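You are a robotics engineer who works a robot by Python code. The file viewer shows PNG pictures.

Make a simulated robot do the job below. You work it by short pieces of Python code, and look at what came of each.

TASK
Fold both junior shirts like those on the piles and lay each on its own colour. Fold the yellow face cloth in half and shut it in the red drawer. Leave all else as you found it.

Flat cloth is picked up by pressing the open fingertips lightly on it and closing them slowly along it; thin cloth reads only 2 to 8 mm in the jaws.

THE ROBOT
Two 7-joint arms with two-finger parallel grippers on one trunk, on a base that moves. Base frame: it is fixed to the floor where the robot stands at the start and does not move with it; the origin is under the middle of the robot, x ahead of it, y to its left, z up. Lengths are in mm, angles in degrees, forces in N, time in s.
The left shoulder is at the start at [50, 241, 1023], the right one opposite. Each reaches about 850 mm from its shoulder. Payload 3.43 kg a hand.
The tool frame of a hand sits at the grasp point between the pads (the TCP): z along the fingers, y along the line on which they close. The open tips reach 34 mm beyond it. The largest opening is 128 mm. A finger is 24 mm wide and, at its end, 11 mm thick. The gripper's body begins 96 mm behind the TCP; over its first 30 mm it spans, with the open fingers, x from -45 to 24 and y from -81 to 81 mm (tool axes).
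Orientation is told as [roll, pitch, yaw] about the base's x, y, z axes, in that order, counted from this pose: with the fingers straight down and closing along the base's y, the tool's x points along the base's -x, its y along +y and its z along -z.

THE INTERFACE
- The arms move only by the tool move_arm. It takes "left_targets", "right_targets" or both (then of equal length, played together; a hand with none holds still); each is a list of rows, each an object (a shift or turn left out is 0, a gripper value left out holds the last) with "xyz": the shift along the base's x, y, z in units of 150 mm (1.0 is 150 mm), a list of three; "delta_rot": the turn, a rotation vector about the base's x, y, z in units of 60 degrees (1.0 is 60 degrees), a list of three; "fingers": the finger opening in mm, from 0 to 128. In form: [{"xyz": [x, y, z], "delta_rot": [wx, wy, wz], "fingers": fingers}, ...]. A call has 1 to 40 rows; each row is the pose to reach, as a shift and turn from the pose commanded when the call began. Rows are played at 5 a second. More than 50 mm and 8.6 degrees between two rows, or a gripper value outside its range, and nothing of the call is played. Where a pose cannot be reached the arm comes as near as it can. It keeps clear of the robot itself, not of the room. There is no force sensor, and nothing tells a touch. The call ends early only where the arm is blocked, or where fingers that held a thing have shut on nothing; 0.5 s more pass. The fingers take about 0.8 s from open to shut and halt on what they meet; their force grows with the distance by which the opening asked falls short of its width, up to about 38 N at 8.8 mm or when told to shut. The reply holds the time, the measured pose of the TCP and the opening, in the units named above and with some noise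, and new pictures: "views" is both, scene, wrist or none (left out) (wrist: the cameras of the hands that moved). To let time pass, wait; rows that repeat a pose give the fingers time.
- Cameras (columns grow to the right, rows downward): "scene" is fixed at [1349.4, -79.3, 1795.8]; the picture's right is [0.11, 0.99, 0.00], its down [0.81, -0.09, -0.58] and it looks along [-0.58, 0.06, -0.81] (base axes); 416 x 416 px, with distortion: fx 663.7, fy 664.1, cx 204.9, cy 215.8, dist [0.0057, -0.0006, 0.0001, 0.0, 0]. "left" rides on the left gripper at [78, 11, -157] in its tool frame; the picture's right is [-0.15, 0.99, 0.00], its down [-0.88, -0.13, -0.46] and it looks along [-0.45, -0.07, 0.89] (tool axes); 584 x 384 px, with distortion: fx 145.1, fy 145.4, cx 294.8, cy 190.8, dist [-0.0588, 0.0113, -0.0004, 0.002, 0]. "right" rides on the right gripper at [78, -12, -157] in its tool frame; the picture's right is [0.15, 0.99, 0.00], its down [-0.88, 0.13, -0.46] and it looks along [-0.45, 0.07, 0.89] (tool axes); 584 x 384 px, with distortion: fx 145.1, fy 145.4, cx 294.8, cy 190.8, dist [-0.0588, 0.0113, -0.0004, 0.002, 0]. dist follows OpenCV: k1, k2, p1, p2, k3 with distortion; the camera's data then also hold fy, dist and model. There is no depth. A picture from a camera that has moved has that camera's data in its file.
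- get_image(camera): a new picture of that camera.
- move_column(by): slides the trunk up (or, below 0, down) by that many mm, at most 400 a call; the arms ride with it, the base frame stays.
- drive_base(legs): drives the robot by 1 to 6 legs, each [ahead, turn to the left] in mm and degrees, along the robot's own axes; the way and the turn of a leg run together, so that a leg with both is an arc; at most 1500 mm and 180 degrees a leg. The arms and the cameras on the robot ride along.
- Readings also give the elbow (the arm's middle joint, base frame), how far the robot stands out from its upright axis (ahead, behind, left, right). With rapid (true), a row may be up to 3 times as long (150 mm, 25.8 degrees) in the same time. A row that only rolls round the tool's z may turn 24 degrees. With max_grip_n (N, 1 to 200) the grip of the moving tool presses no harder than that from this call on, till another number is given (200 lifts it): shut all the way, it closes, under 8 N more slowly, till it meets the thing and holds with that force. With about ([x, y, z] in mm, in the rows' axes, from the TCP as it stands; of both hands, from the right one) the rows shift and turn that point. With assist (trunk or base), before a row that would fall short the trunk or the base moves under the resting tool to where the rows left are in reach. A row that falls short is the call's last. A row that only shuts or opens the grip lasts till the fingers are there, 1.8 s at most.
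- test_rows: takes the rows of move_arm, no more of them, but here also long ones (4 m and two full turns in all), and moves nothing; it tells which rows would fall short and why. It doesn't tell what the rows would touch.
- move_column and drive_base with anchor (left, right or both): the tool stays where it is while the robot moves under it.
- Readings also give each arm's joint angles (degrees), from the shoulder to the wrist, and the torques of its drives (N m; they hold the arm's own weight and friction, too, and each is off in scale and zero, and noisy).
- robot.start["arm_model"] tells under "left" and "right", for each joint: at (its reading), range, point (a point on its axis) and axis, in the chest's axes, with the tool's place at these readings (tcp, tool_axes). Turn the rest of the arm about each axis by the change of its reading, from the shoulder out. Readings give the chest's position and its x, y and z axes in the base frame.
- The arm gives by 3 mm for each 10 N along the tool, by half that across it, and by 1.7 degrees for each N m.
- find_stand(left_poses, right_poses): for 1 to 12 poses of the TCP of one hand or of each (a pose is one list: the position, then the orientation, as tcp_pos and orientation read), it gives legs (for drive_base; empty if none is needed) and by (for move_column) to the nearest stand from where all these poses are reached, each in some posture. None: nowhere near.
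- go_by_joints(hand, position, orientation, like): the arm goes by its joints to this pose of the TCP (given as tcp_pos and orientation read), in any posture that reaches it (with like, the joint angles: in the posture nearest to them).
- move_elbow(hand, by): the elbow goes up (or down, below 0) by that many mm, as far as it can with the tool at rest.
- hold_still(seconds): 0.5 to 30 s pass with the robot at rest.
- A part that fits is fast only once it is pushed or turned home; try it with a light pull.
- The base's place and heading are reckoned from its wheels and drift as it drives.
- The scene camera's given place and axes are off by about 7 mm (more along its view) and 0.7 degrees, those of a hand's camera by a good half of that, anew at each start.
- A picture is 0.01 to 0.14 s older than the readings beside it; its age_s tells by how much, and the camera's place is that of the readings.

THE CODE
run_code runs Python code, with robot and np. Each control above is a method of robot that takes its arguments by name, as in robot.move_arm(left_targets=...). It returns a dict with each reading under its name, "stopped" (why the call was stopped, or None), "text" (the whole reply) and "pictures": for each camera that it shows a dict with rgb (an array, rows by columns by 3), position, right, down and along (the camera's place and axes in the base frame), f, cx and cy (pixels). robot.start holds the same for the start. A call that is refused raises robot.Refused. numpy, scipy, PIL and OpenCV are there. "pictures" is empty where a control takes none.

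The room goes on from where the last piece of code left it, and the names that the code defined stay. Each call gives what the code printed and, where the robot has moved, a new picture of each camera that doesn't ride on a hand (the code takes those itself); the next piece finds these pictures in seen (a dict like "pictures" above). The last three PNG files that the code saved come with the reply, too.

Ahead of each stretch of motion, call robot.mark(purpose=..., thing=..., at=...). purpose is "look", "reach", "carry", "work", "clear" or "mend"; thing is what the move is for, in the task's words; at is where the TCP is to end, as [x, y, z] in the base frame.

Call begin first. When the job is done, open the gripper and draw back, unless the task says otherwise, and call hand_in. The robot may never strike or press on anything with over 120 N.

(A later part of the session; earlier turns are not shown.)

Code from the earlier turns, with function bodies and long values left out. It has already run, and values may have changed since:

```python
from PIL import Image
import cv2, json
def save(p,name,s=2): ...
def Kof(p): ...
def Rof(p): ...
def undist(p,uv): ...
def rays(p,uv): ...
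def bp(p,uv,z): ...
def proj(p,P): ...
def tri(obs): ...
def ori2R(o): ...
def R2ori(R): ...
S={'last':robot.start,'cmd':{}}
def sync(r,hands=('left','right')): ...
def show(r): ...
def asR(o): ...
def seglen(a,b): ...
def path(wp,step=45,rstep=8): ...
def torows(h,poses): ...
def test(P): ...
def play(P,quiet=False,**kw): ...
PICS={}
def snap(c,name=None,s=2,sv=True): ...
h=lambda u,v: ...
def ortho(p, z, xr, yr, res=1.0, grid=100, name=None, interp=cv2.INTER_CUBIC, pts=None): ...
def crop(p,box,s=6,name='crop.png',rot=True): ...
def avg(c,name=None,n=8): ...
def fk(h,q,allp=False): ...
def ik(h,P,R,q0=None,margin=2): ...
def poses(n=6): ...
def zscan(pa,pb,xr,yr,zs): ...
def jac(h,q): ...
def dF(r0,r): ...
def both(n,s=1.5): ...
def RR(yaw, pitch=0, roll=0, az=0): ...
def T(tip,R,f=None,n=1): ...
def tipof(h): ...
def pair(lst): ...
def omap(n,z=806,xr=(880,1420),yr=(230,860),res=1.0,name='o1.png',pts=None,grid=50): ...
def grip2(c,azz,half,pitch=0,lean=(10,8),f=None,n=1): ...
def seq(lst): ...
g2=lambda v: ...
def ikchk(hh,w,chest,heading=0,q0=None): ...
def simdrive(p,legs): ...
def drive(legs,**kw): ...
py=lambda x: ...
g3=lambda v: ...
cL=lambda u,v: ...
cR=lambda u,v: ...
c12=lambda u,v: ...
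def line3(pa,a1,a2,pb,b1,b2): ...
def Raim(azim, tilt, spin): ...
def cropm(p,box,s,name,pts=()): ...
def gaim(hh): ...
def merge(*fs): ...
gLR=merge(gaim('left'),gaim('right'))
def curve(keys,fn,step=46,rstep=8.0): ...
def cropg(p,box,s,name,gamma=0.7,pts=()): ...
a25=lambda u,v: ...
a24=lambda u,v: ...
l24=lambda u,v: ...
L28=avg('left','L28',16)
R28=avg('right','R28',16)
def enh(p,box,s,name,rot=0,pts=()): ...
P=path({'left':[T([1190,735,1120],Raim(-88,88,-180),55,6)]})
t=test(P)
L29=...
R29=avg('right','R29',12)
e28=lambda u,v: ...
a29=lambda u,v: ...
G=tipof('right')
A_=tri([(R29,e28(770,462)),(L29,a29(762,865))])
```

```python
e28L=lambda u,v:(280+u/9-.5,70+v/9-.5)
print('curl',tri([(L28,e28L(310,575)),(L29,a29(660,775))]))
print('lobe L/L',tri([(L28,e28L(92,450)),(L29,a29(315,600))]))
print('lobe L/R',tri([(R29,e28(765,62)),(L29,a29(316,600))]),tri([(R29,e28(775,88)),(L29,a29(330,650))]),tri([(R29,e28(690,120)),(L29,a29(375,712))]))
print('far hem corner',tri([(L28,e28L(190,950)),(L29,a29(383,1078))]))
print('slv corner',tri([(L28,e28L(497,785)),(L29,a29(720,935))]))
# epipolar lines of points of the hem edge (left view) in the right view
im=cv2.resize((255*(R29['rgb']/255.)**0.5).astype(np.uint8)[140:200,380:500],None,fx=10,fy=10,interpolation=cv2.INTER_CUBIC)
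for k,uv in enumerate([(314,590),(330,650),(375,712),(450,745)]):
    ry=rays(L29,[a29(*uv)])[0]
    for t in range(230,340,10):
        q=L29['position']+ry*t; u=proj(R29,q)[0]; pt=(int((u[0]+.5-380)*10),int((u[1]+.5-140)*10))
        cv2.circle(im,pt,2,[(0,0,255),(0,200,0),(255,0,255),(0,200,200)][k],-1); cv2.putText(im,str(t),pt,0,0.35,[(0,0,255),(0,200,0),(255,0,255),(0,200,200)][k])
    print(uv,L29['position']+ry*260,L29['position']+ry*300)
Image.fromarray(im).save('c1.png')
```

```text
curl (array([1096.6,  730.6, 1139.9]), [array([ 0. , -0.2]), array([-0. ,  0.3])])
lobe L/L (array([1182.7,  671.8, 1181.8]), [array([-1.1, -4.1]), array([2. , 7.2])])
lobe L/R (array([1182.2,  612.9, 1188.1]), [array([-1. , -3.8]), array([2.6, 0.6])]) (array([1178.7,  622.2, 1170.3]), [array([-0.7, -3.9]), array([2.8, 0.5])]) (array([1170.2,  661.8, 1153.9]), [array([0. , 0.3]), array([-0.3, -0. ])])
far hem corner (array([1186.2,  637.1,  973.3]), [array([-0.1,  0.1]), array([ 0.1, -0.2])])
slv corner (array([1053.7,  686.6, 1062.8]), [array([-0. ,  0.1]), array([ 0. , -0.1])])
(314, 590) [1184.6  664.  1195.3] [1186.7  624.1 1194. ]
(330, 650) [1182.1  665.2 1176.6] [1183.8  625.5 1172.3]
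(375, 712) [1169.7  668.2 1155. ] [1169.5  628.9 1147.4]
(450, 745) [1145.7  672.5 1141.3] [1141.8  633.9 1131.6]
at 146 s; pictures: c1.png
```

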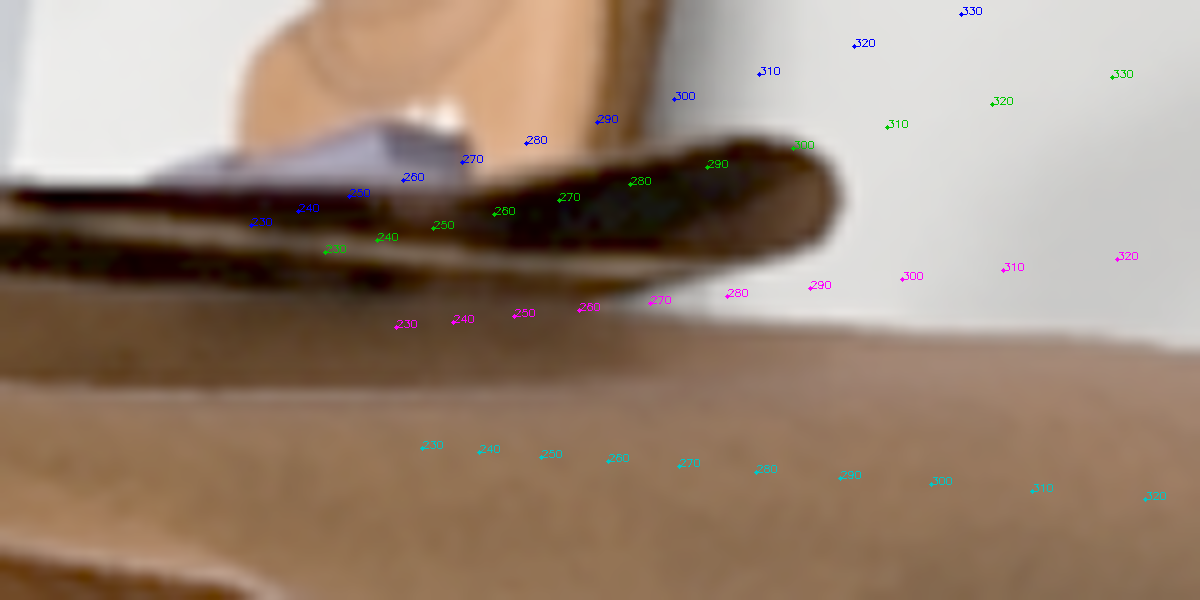

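```python
print(line3(L29,a29(383,1078),a29(462,1079),L28,e28L(190,950),e28L(262,951)))
print(line3(L29,a29(383,1078),a29(378,720),L28,e28L(190,950),e28L(165,560)))
print(line3(L28,e28L(190,950),e28L(165,560),L29,a29(383,1078),a29(378,720)))
cropg(L29,(280,130,400,250),8,'c1.png',0.9)
for a_ in (90,100,110,120):
    w=T([1050,690,1440],Raim(a_,90,90)); print(a_,ikchk('right',w,S['last']['chest position'],-2.5))
for a_ in (-100,-115,-130):
    w=T([1100,720,1040],Raim(a_,90,-180)); print(a_,ikchk('left',w,S['last']['chest position'],-2.5))
```

```text
[[1186.3  640.6  975.6]
 [1149.5  662.   987.7]]
[[1186.6  635.5  971.5]
 [1168.9  649.4 1148.3]]
[[1186.4  635.7  973. ]
 [1170.6  648.1 1130.9]]
90 (array([114.6,  40.3, -65.1,  79.7, -20.5,  57.1,  53.3]), np.float64(0.0008987166066141948))
100 (array([112.1,  32.9, -62.4,  67.2, -16. ,  69.8,  46.9]), np.float64(0.0013271525069843595))
110 (array([111.8,  23.7, -60.4,  51.8, -13. ,  84. ,  42.5]), np.float64(0.0021522192260359408))
120 (array([114.5,  11. , -58.1,  28.3, -11.8, 102.2,  39.2]), np.float64(0.005571513421748531))
-100 (array([ 78.8,  50.8, -89. ,  89.7,  -2.3,  58.5, -99. ]), np.float64(0.00021398981273587005))
-115 (array([ 80.7,  37.8, -89.7,  68.9,  -3.8,  81.2, -97.8]), np.float64(0.0006593324898149084))
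-130 (array([ 81.8,  20.5, -90.1,  41.4,  -5.1, 106.2, -98. ]), np.float64(0.002244618834931822))
at 146 s; pictures: c1.png
```

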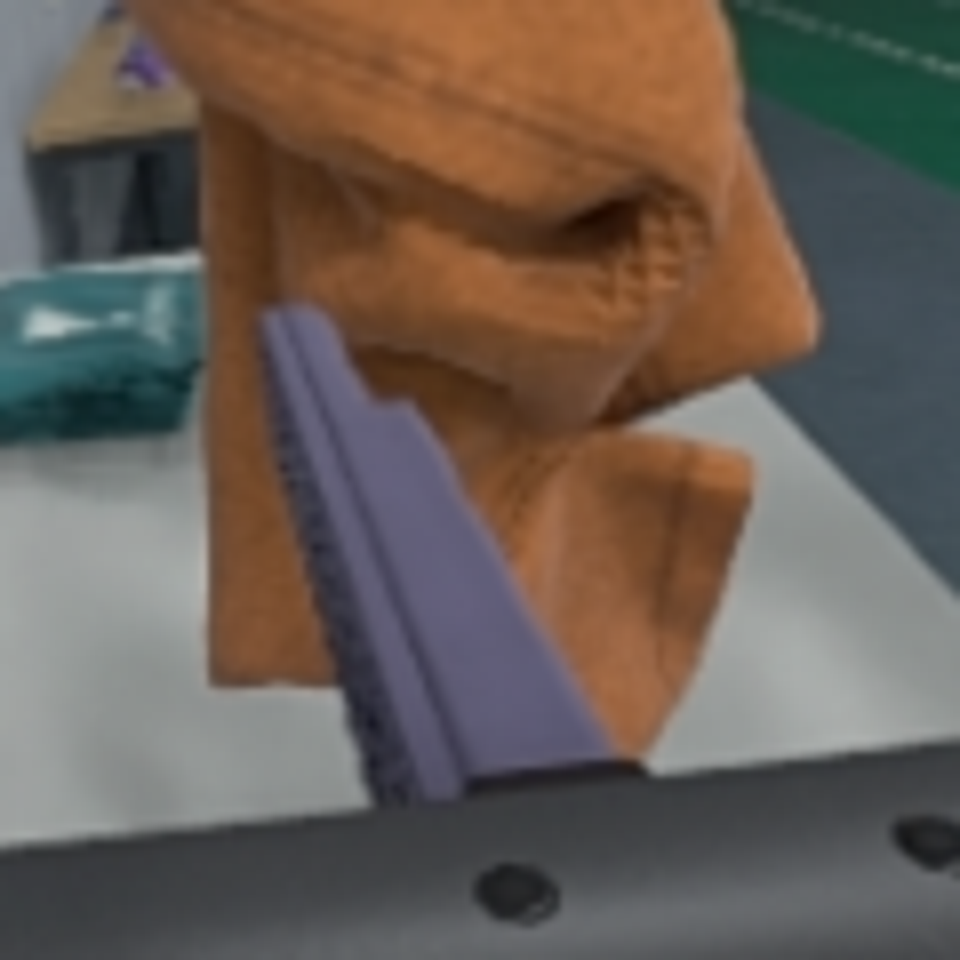

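```python
keys=[(0,[1190,735,1120,-88,88,-180,0+55, 1120,655,1395,62,90,90,0]),
      (4,[1215,820,1085,-88,62,-180,55, 1118,672,1310,64,90,90,0]),
      (7,[1215,850,1040,-88,42,-180,55, 1110,682,1225,67,90,90,0]),
      (13,[1200,810,960,-88,12,-180,55, 1005,620,1085,76,90,90,0])]
P=curve(keys,gLR); t=test(P)
if 'every row' in t['text']:
    robot.mark(purpose='reach',thing='orange junior shirt: a hem corner',at=[1180,690,840])
    r=play(P); L30=avg('left','L30',6); save(L30,'L30.png'); snap('right','R30')
```

```text
13 rows: every row is in reach
t 149.5 stopped None base [629.2, 710.1, -2.5] chest [635.0, 712.1, 1124.5]
  left [1200.1, 817.6, 993.2] [0.0, 12.0, 92.1] w 55.0 elb [961.0, 1050.0, 1251.0] q [117.7, 24.1, -119.7, 71.1, -51.4, 75.0, -48.6]
  right [996.2, 587.1, 1084.9] [-89.8, 0.1, 166.1] w 2.6 elb [711.0, 162.0, 1090.0] q [42.7, 81.7, -48.6, 130.9, -8.3, 31.8, -0.2]
at 150 s; pictures: scene, L30.png, R30.png
```

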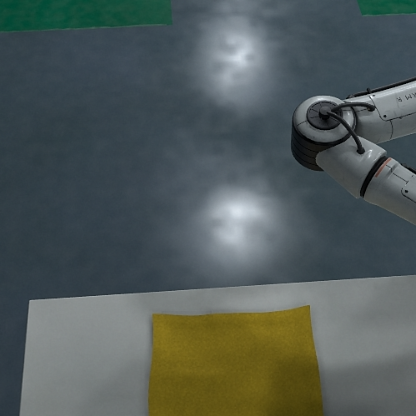

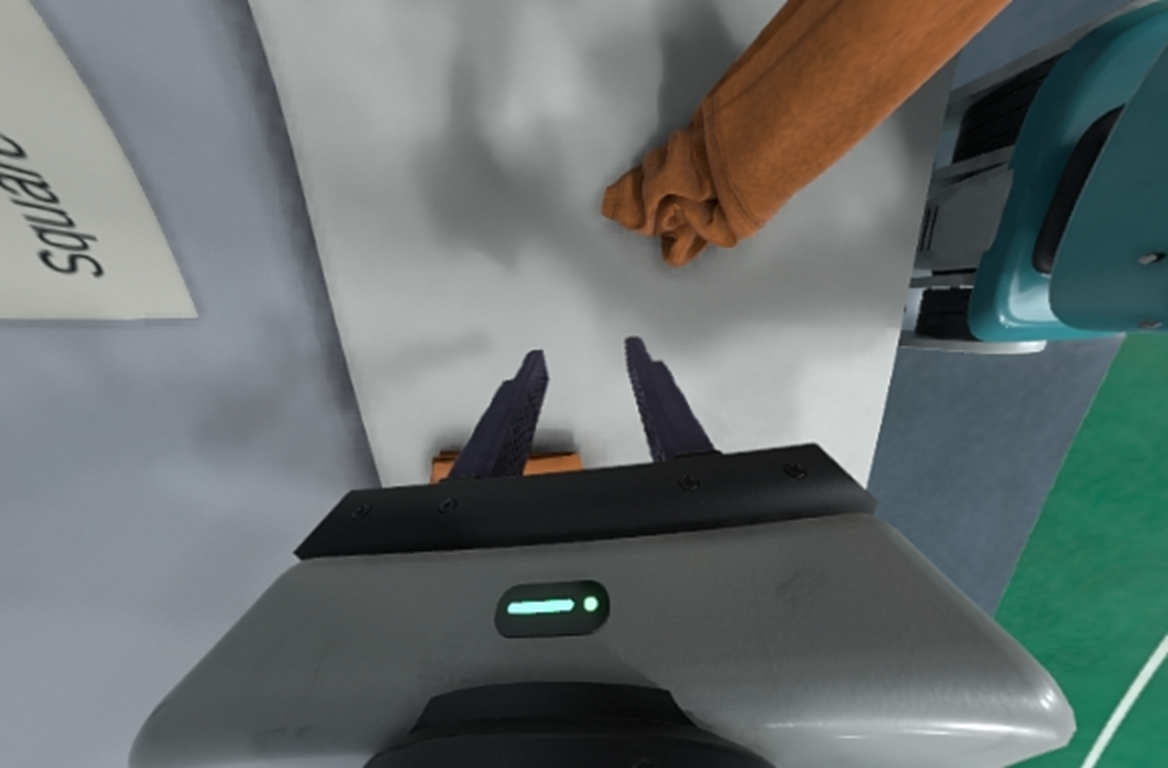

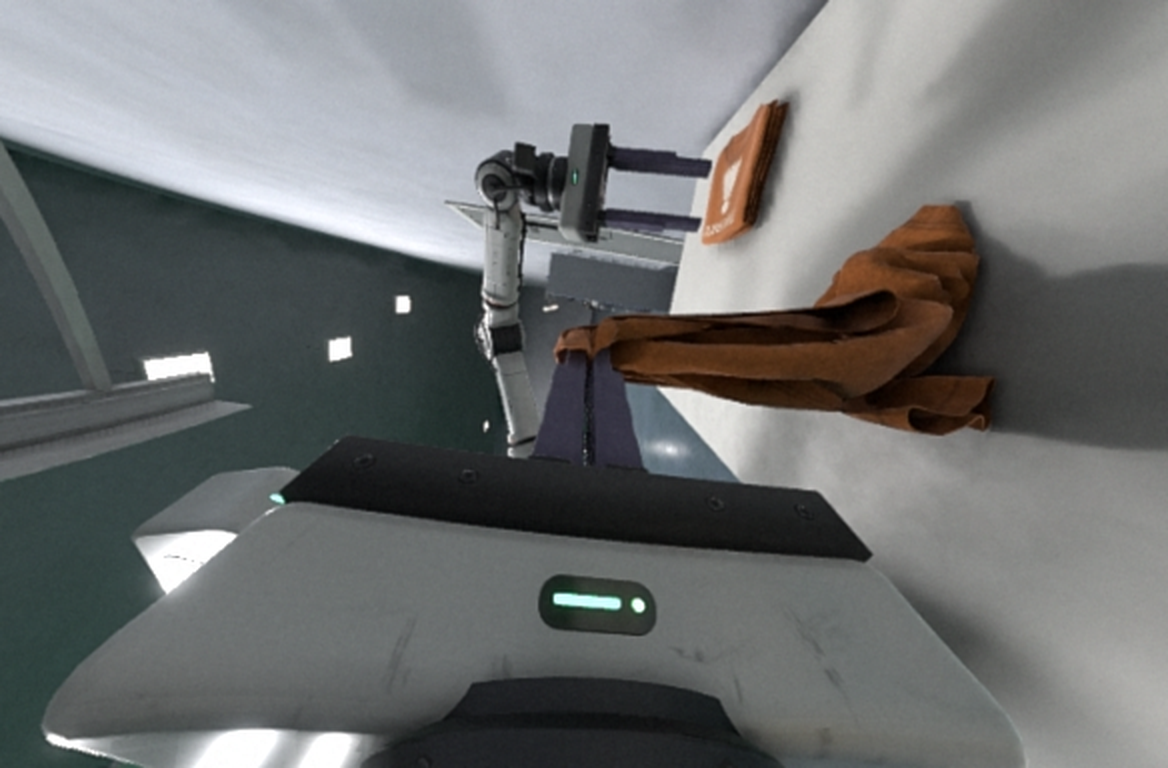

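```python
L30=avg('left','L30',12);R30=avg('right','R30',12)
cropg(L30,(290,10,430,145),8,'c1.png',0.85); cropg(R30,(385,90,510,225),8,'c2.png',0.6)
ortho(L30,815,(980,1230),(560,820),0.25,grid=25,name='o1.png')
```

```text
at 150 s; pictures: c1.png, c2.png, o1.png
```

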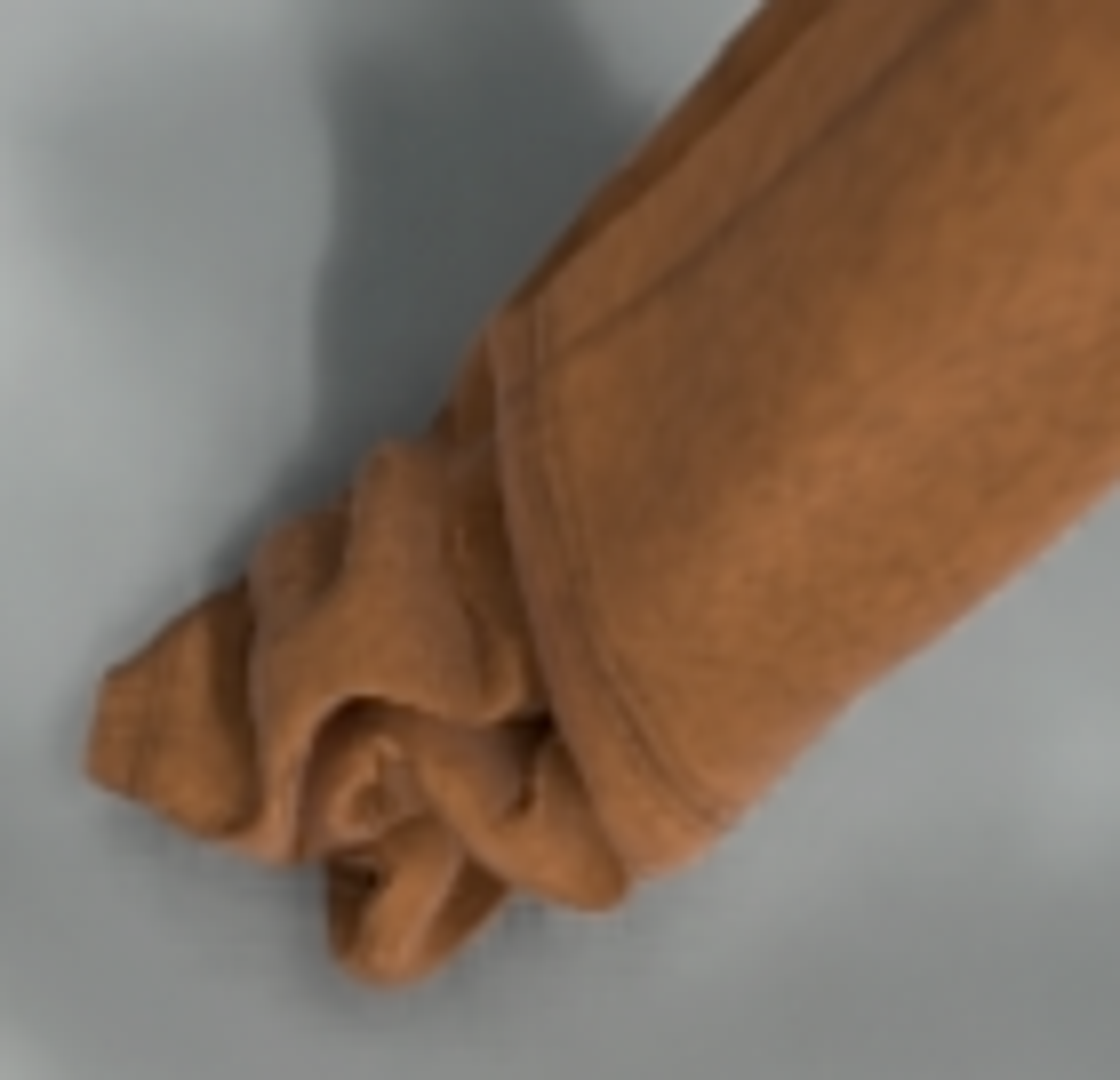

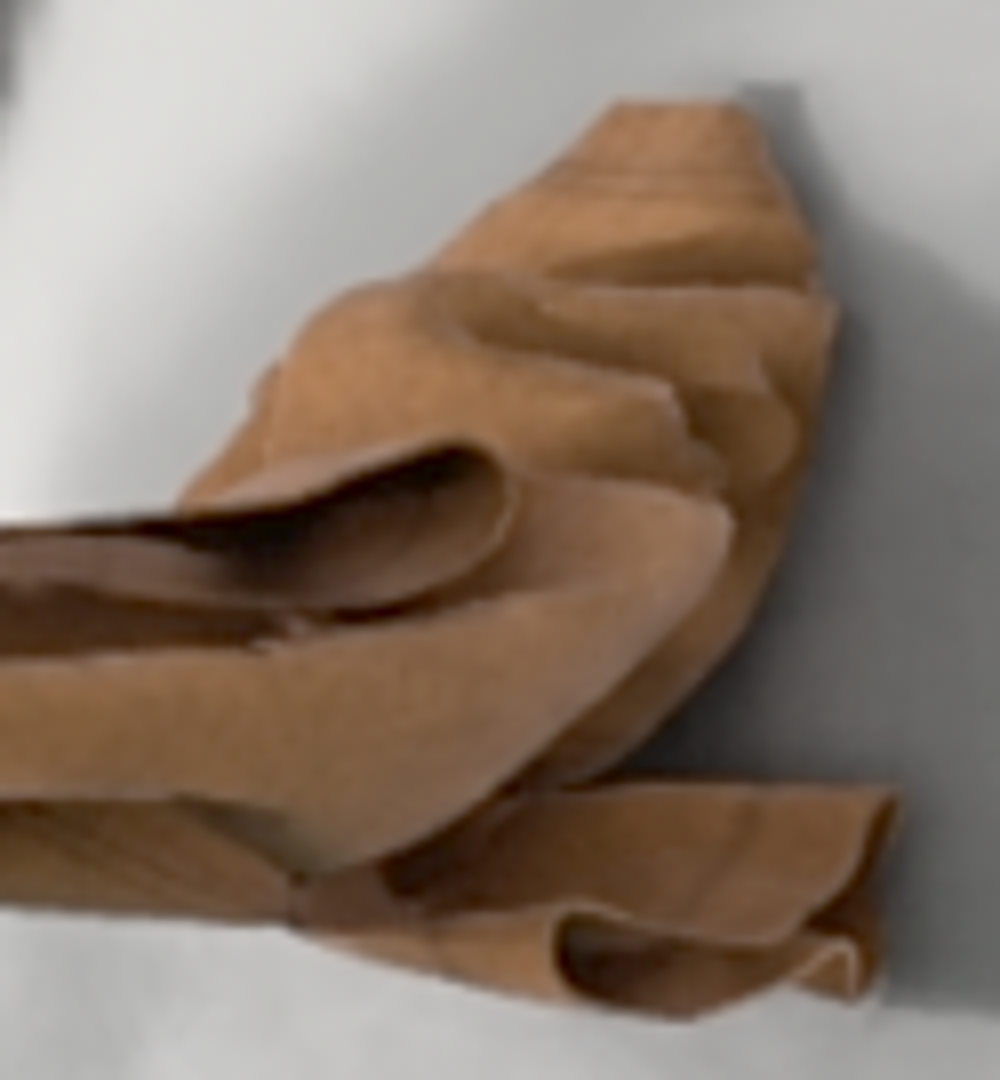

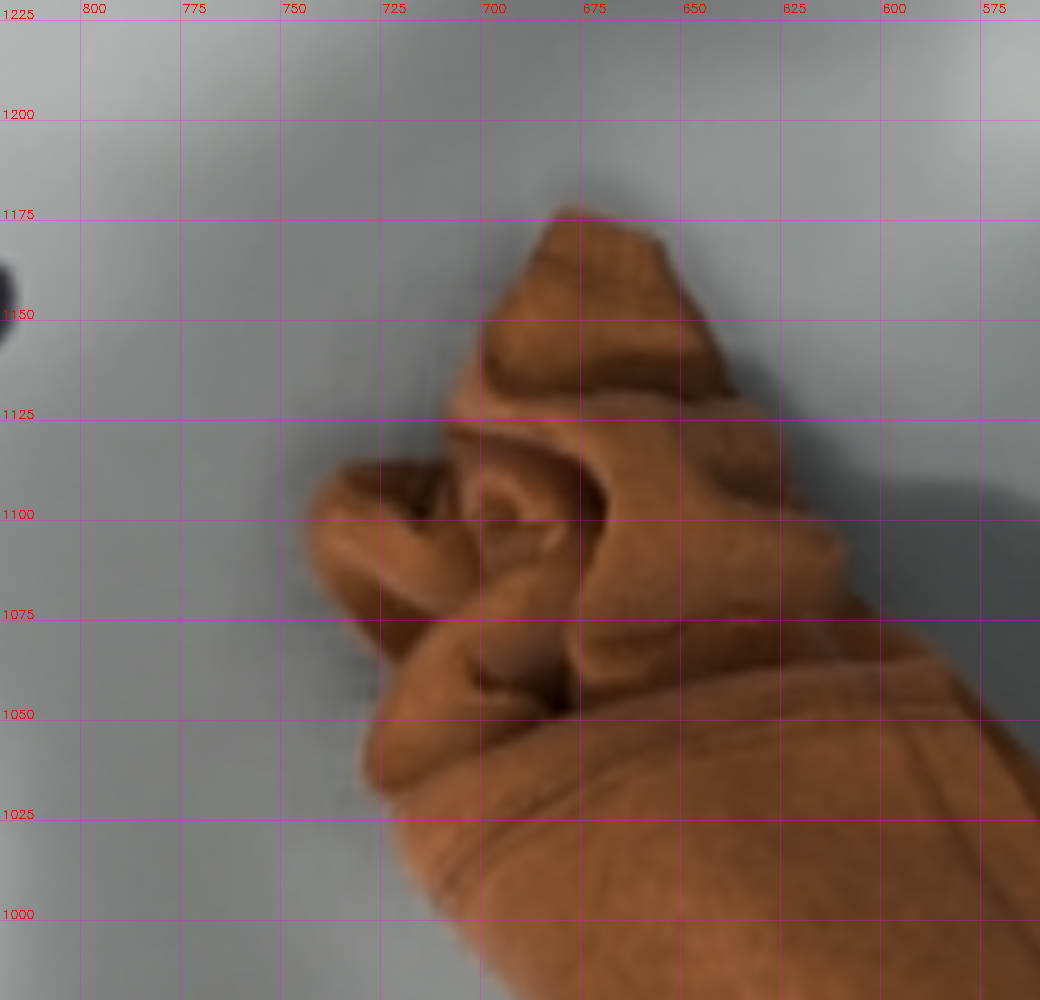

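```python
a=ortho(PICS['L4'],806,(880,1280),(560,830),0.35,grid=0); a=(255*(a/255.)**0.6).astype(np.uint8); Image.fromarray(a).save('o1.png')
a=ortho(PICS['R4'],806,(950,1150),(290,450),0.2,grid=0); a=(255*(a/255.)**0.6).astype(np.uint8); Image.fromarray(a).save('o2.png')
cropg(PICS['L23'],(200,95,330,230),8,'c1.png',0.8)
```

```text
at 150 s; pictures: o1.png, o2.png, c1.png
```

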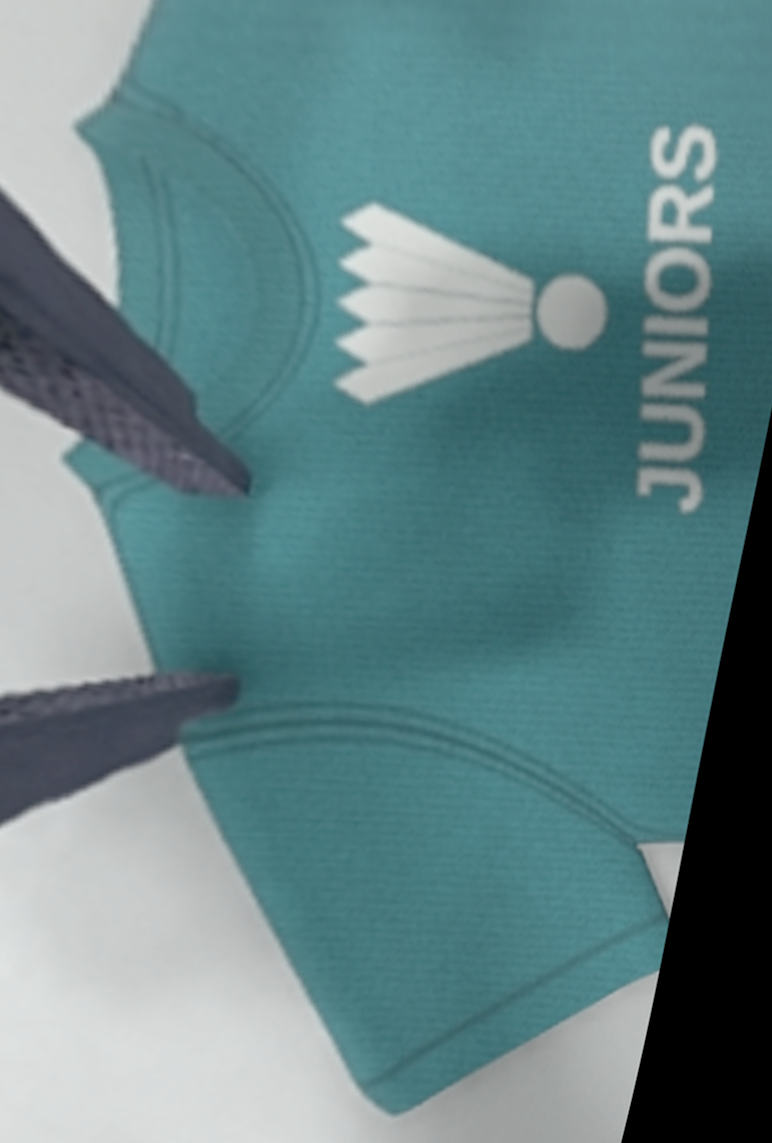

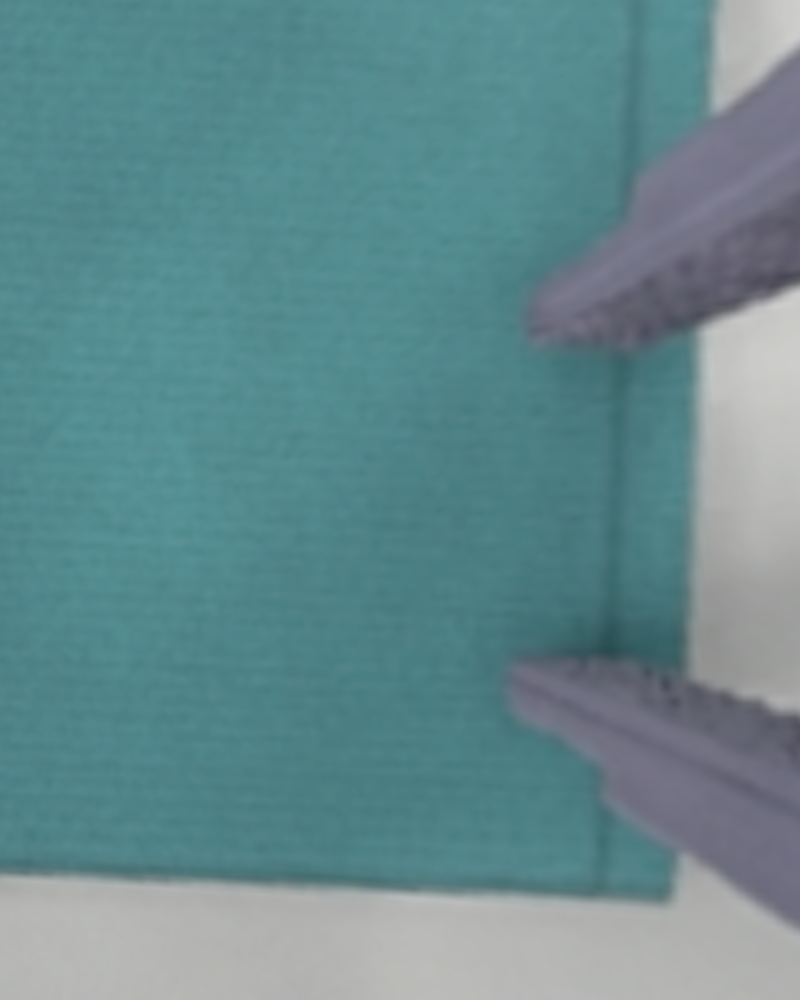

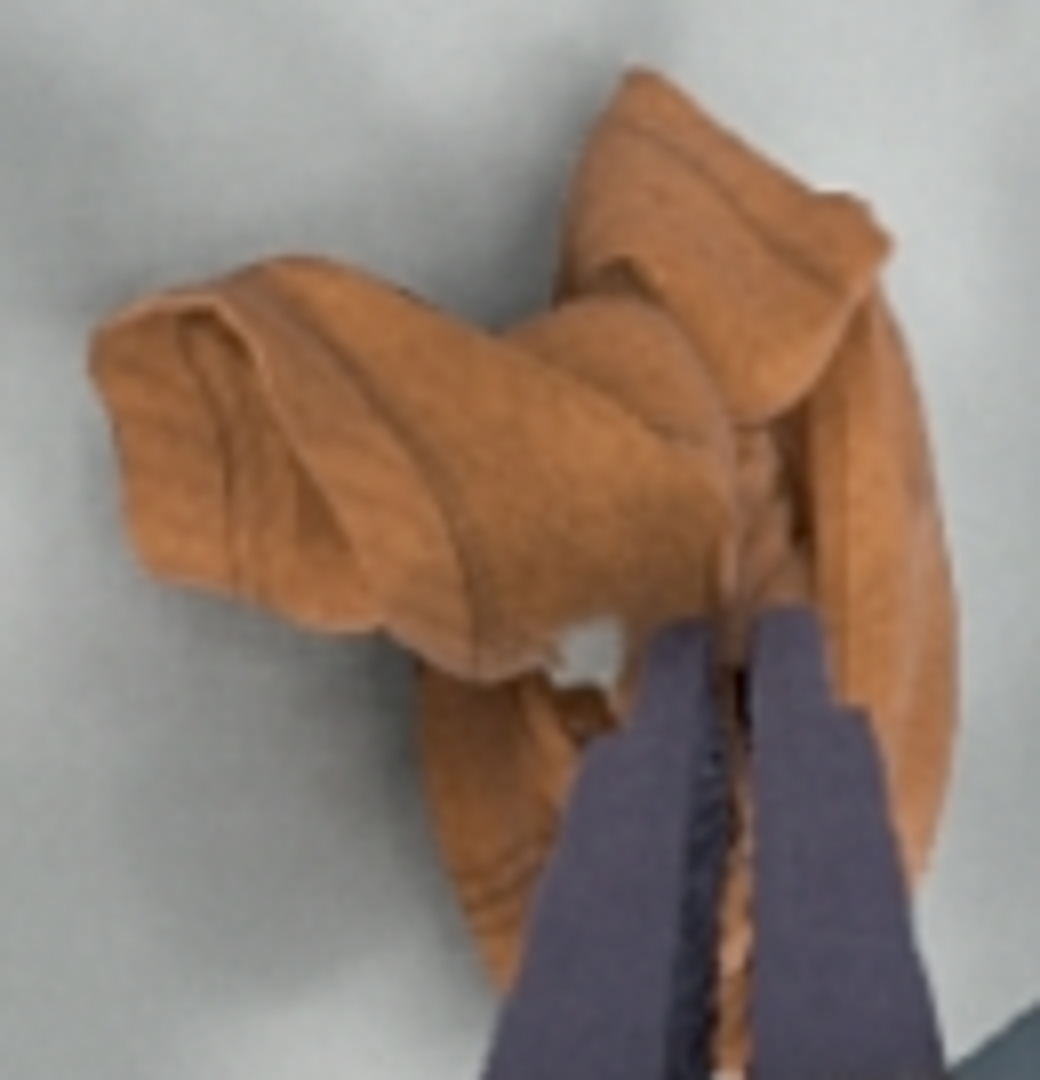

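```python
r30=lambda u,v:(385+u/8-.5,90+v/8-.5)
print(bp(R30,[r30(893,792),r30(862,995),r30(880,900)],806))
K=bp(R30,[r30(893,792)],806)[0]; print(np.linalg.norm(K-tipof('right')))
keys=[(0,[1200,810,960,-88,12,-180,55, 1005,620,1085,76,90,90,0]),
      (4,[1150,800,990,-88,12,-180,55, 1095,535,1035,70,72,90,0]),
      (8,[1070,740,1000,-88,12,-180,55, 1180,455,930,62,48,90,0]),
      (12,[1030,690,990,-88,12,-180,55, 1225,410,826,55,25,90,0])]
P=curve(keys,gLR); t=test(P)
```

```text
[[1034.4  589.6  806. ]
 [ 999.2  582.1  806. ]
 [1015.8  585.2  806. ]]
282.1886463600368
12 rows: every row is in reach
at 150 s; pictures: scene
```

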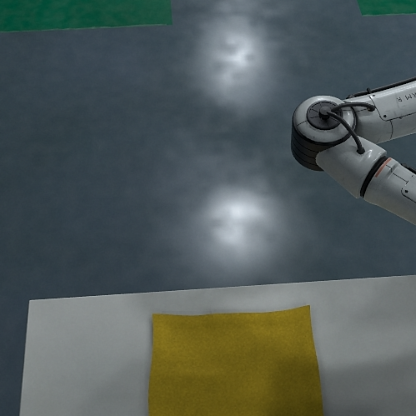

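```python
robot.mark(purpose='work',thing='orange junior shirt: lay its hem out straight',at=list(P['right'][-1][0]))
r=play(P); L31=avg('left','L31',8);R31=avg('right','R31',8); both('31'); ortho(L31,815,(900,1300),(360,800),0.4,grid=50,name='o1.png')
```

```text
t 153.3 stopped None base [629.1, 710.1, -2.5] chest [634.7, 711.7, 1124.8]
  left [1029.5, 696.6, 1023.8] [0.0, 11.9, 92.0] w 55.0 elb [926.0, 1020.0, 1321.0] q [132.4, 18.3, -115.1, 102.8, -48.2, 63.4, -16.6]
  right [1216.9, 397.7, 856.8] [-25.0, 0.1, 145.0] w 2.6 elb [871.0, 234.0, 1074.0] q [74.8, 50.3, -75.3, 73.8, -85.1, 69.9, 52.1]
at 153 s; pictures: scene, both.png, o1.png
```

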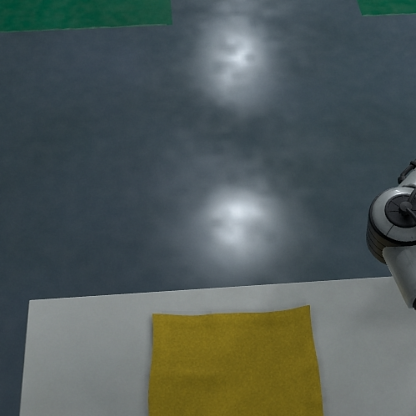

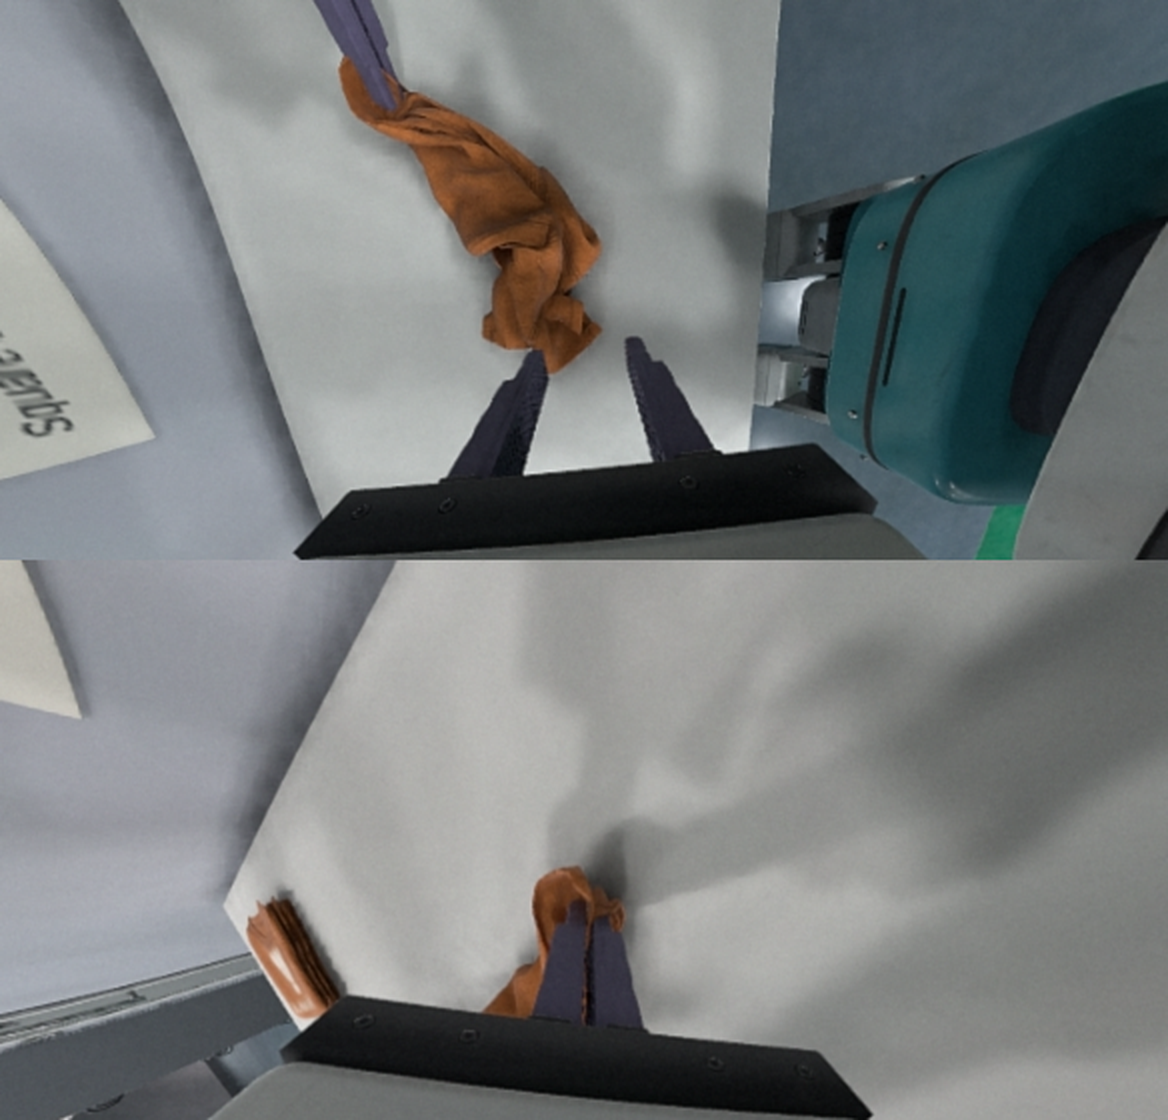

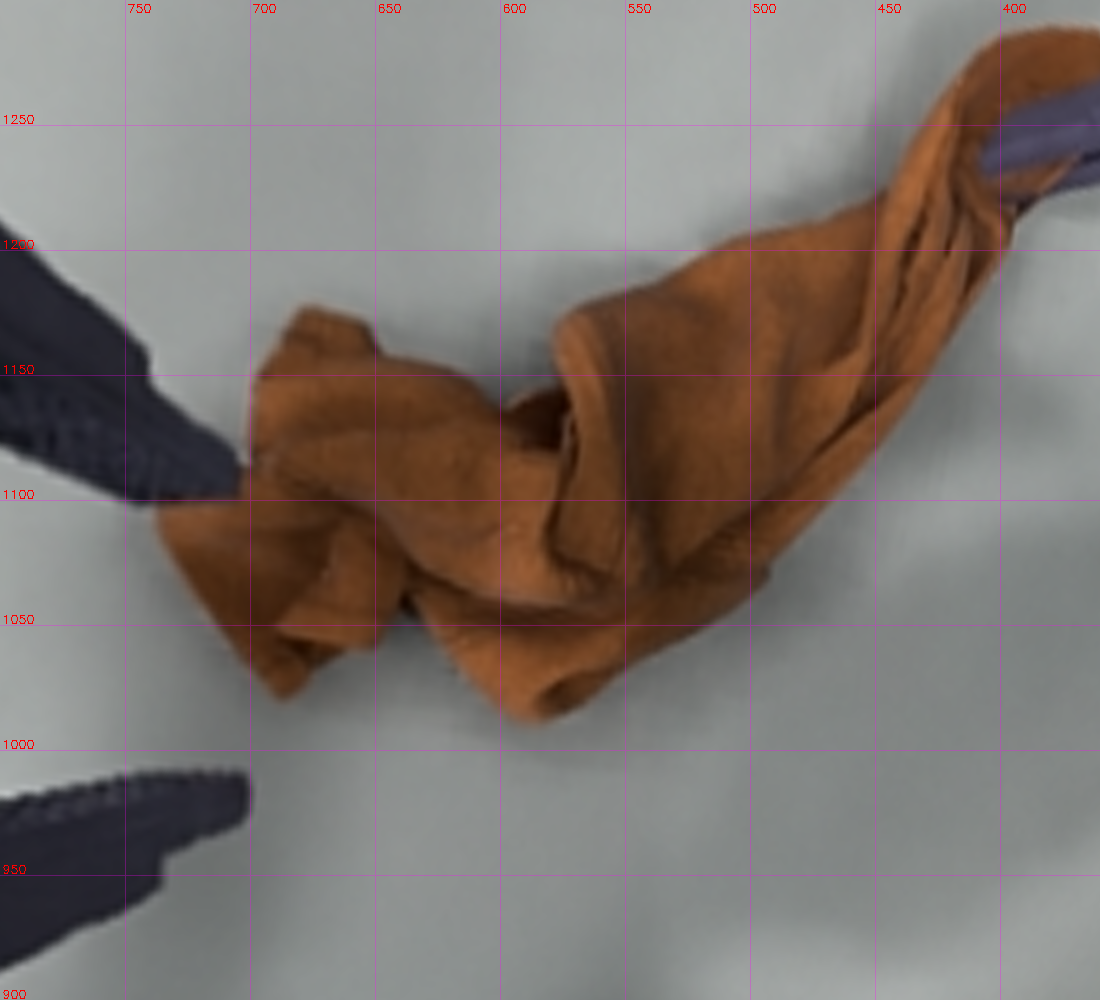

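```python
P=path({'left':[T([1005,600,885],RR(55,0,0,0),55,4)]}); t=test(P)
if 'every row' in t['text']:
    robot.mark(purpose='reach',thing='orange junior shirt: the other hem corner',at=[1025,590,840])
    r=play(P); L32=avg('left','L32',10); cropg(L32,(150,60,360,240),5,'c1.png',0.8); ortho(L32,815,(970,1170),(440,680),0.22,grid=25,name='o1.png')
```

```text
5 rows: every row is in reach
t 154.8 stopped None base [629.2, 710.1, -2.5] chest [634.9, 712.0, 1124.4]
  left [1004.5, 600.2, 919.0] [0.4, 0.0, 55.1] w 55.0 elb [963.0, 876.0, 1264.0] q [118.8, -8.3, -114.1, 87.1, -56.8, 66.9, -40.4]
  right [1217.0, 398.2, 857.0] [-25.0, 0.0, 145.1] w 2.6 elb [871.0, 234.0, 1074.0] q [74.8, 50.3, -75.3, 73.9, -85.0, 69.9, 52.0]
at 155 s; pictures: scene, c1.png, o1.png
```

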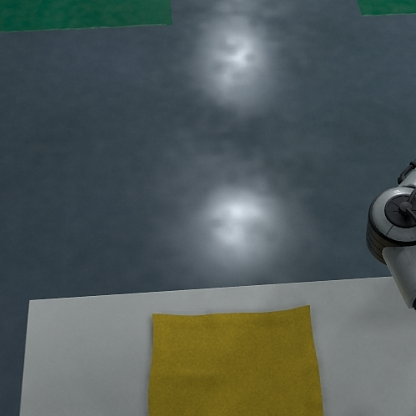

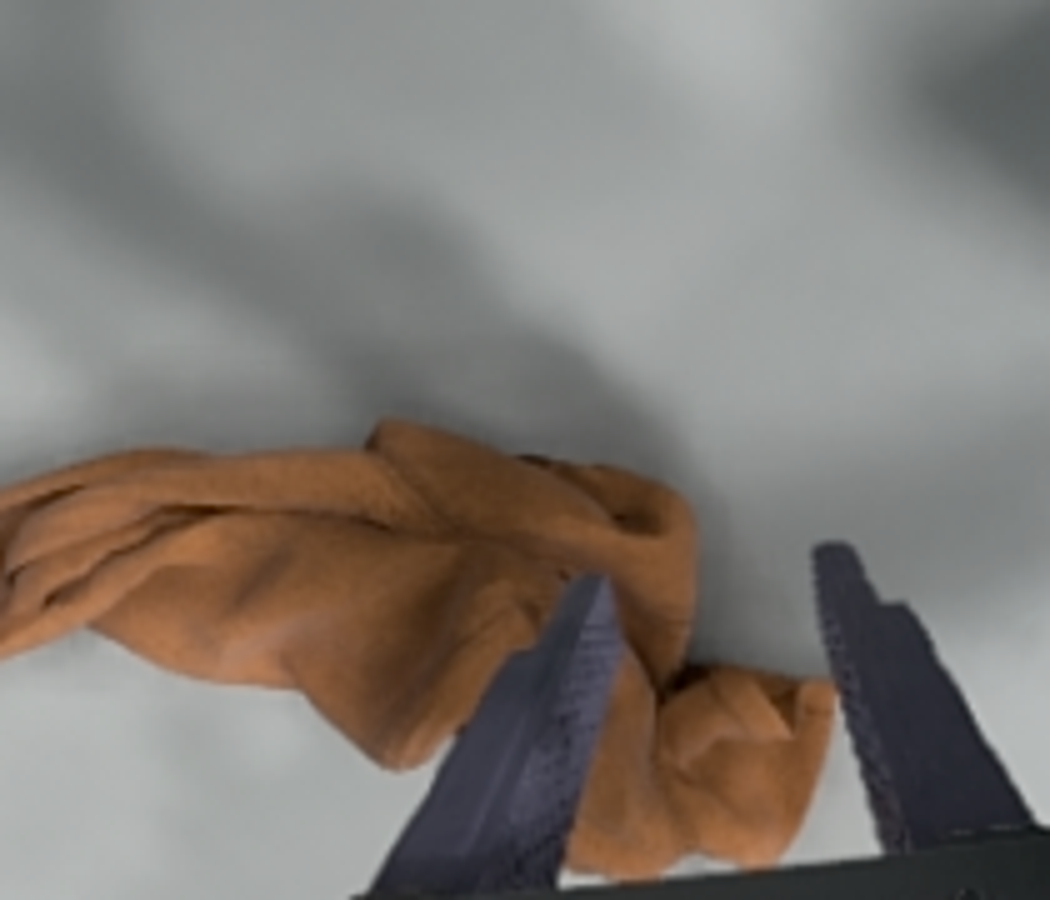

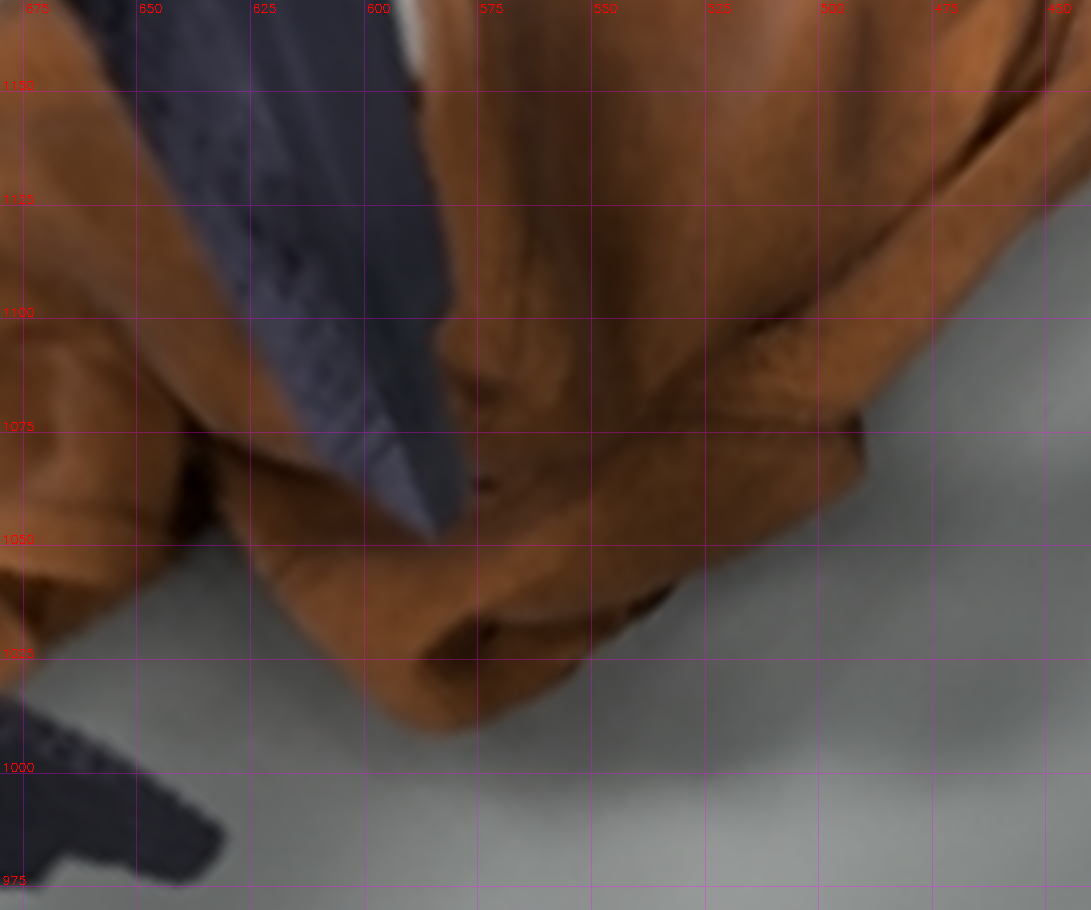

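```python
P=path({'right':[T([1312,358,828],Raim(25,36,105),0,5)]}); t=test(P)
if 'every row' in t['text']:
    robot.mark(purpose='work',thing='orange junior shirt: draw its hem straight',at=list(P['right'][-1][0]))
    r=play(P); L33=avg('left','L33',10); cropg(L33,(100,60,340,240),5,'c1.png',0.8); ortho(L33,815,(990,1230),(400,680),0.25,grid=25,name='o1.png')
```

```text
5 rows: every row is in reach
t 156.4 stopped None base [629.2, 710.1, -2.5] chest [635.0, 711.8, 1124.4]
  left [1005.2, 600.3, 919.5] [0.2, 0.1, 54.7] w 55.0 elb [963.0, 877.0, 1264.0] q [118.8, -8.1, -114.0, 87.2, -57.0, 66.8, -40.7]
  right [1293.9, 348.7, 856.0] [-34.9, 8.8, 127.5] w 2.6 elb [873.0, 238.0, 1063.0] q [72.2, 49.1, -73.8, 66.8, -93.3, 52.8, 60.6]
at 157 s; pictures: scene, c1.png, o1.png
```

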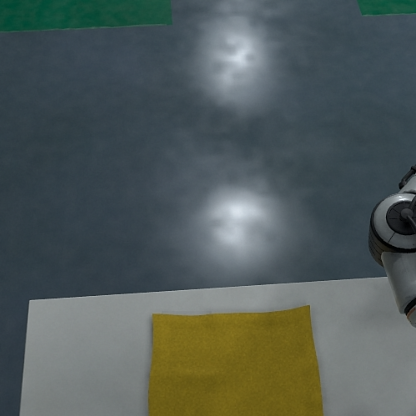

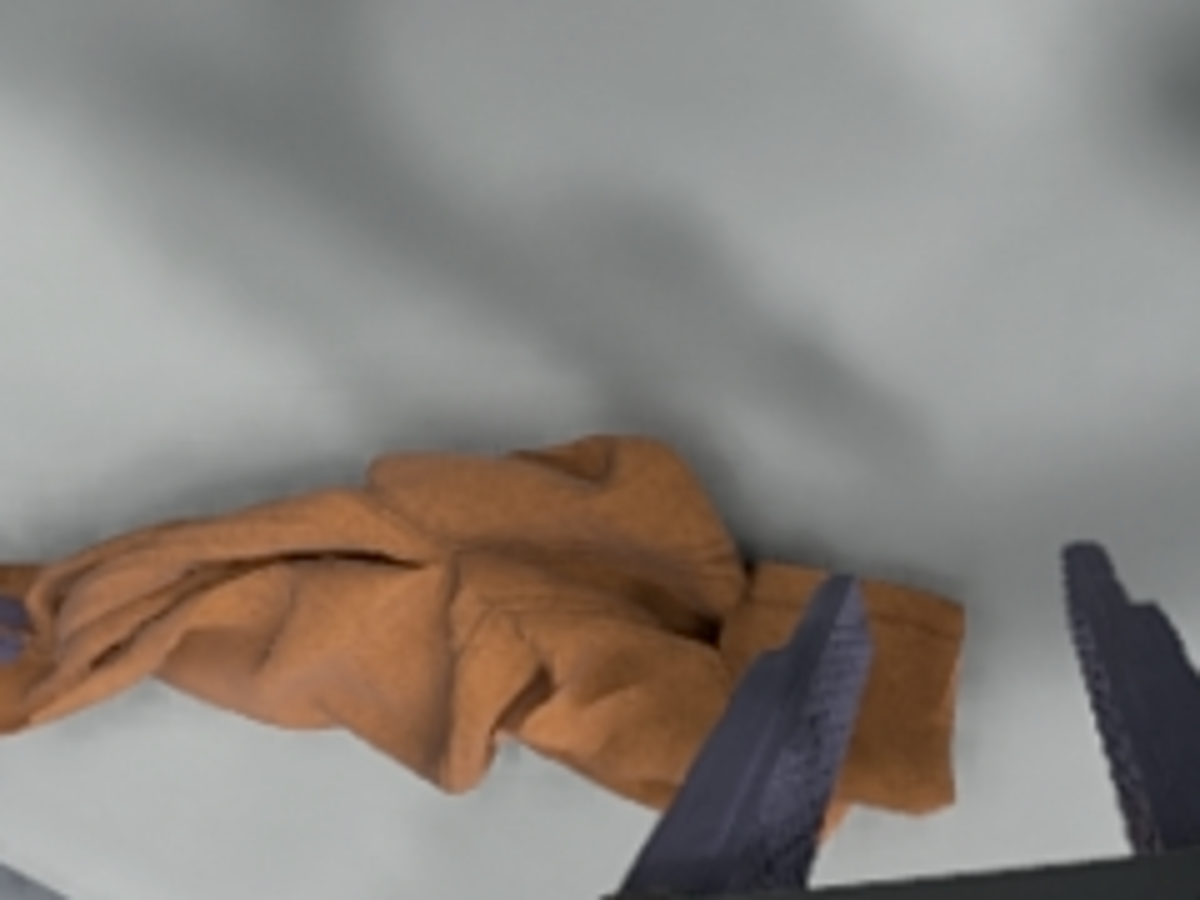

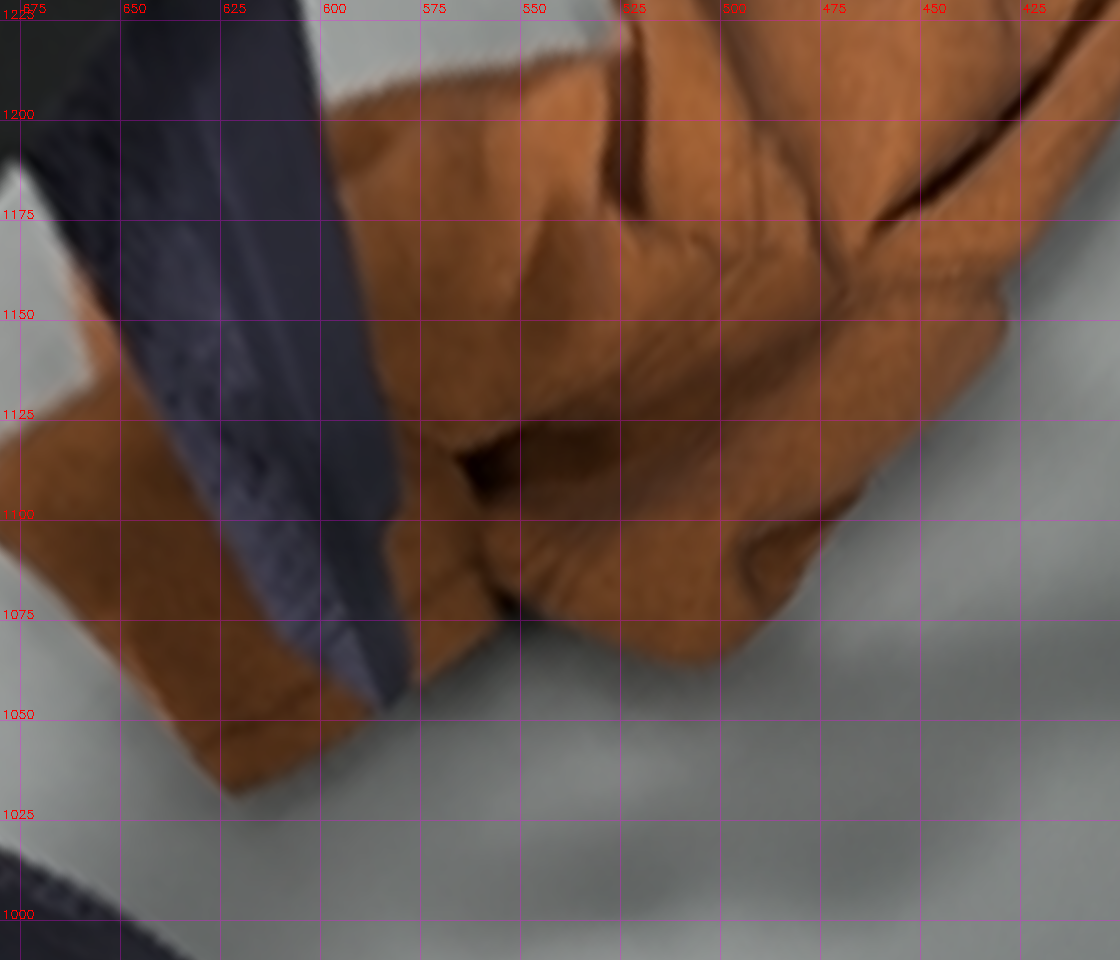

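```python
R33=avg('right','R33',16);L33=avg('left','L33',20)
cropg(R33,(220,120,350,250),8,'c1.png',0.7); enh(L33,(90,135,300,235),6,'c2.png')
enh(R28,(270,150,440,240),7,'c3.png')
```

```text
at 157 s; pictures: c1.png, c2.png, c3.png
```

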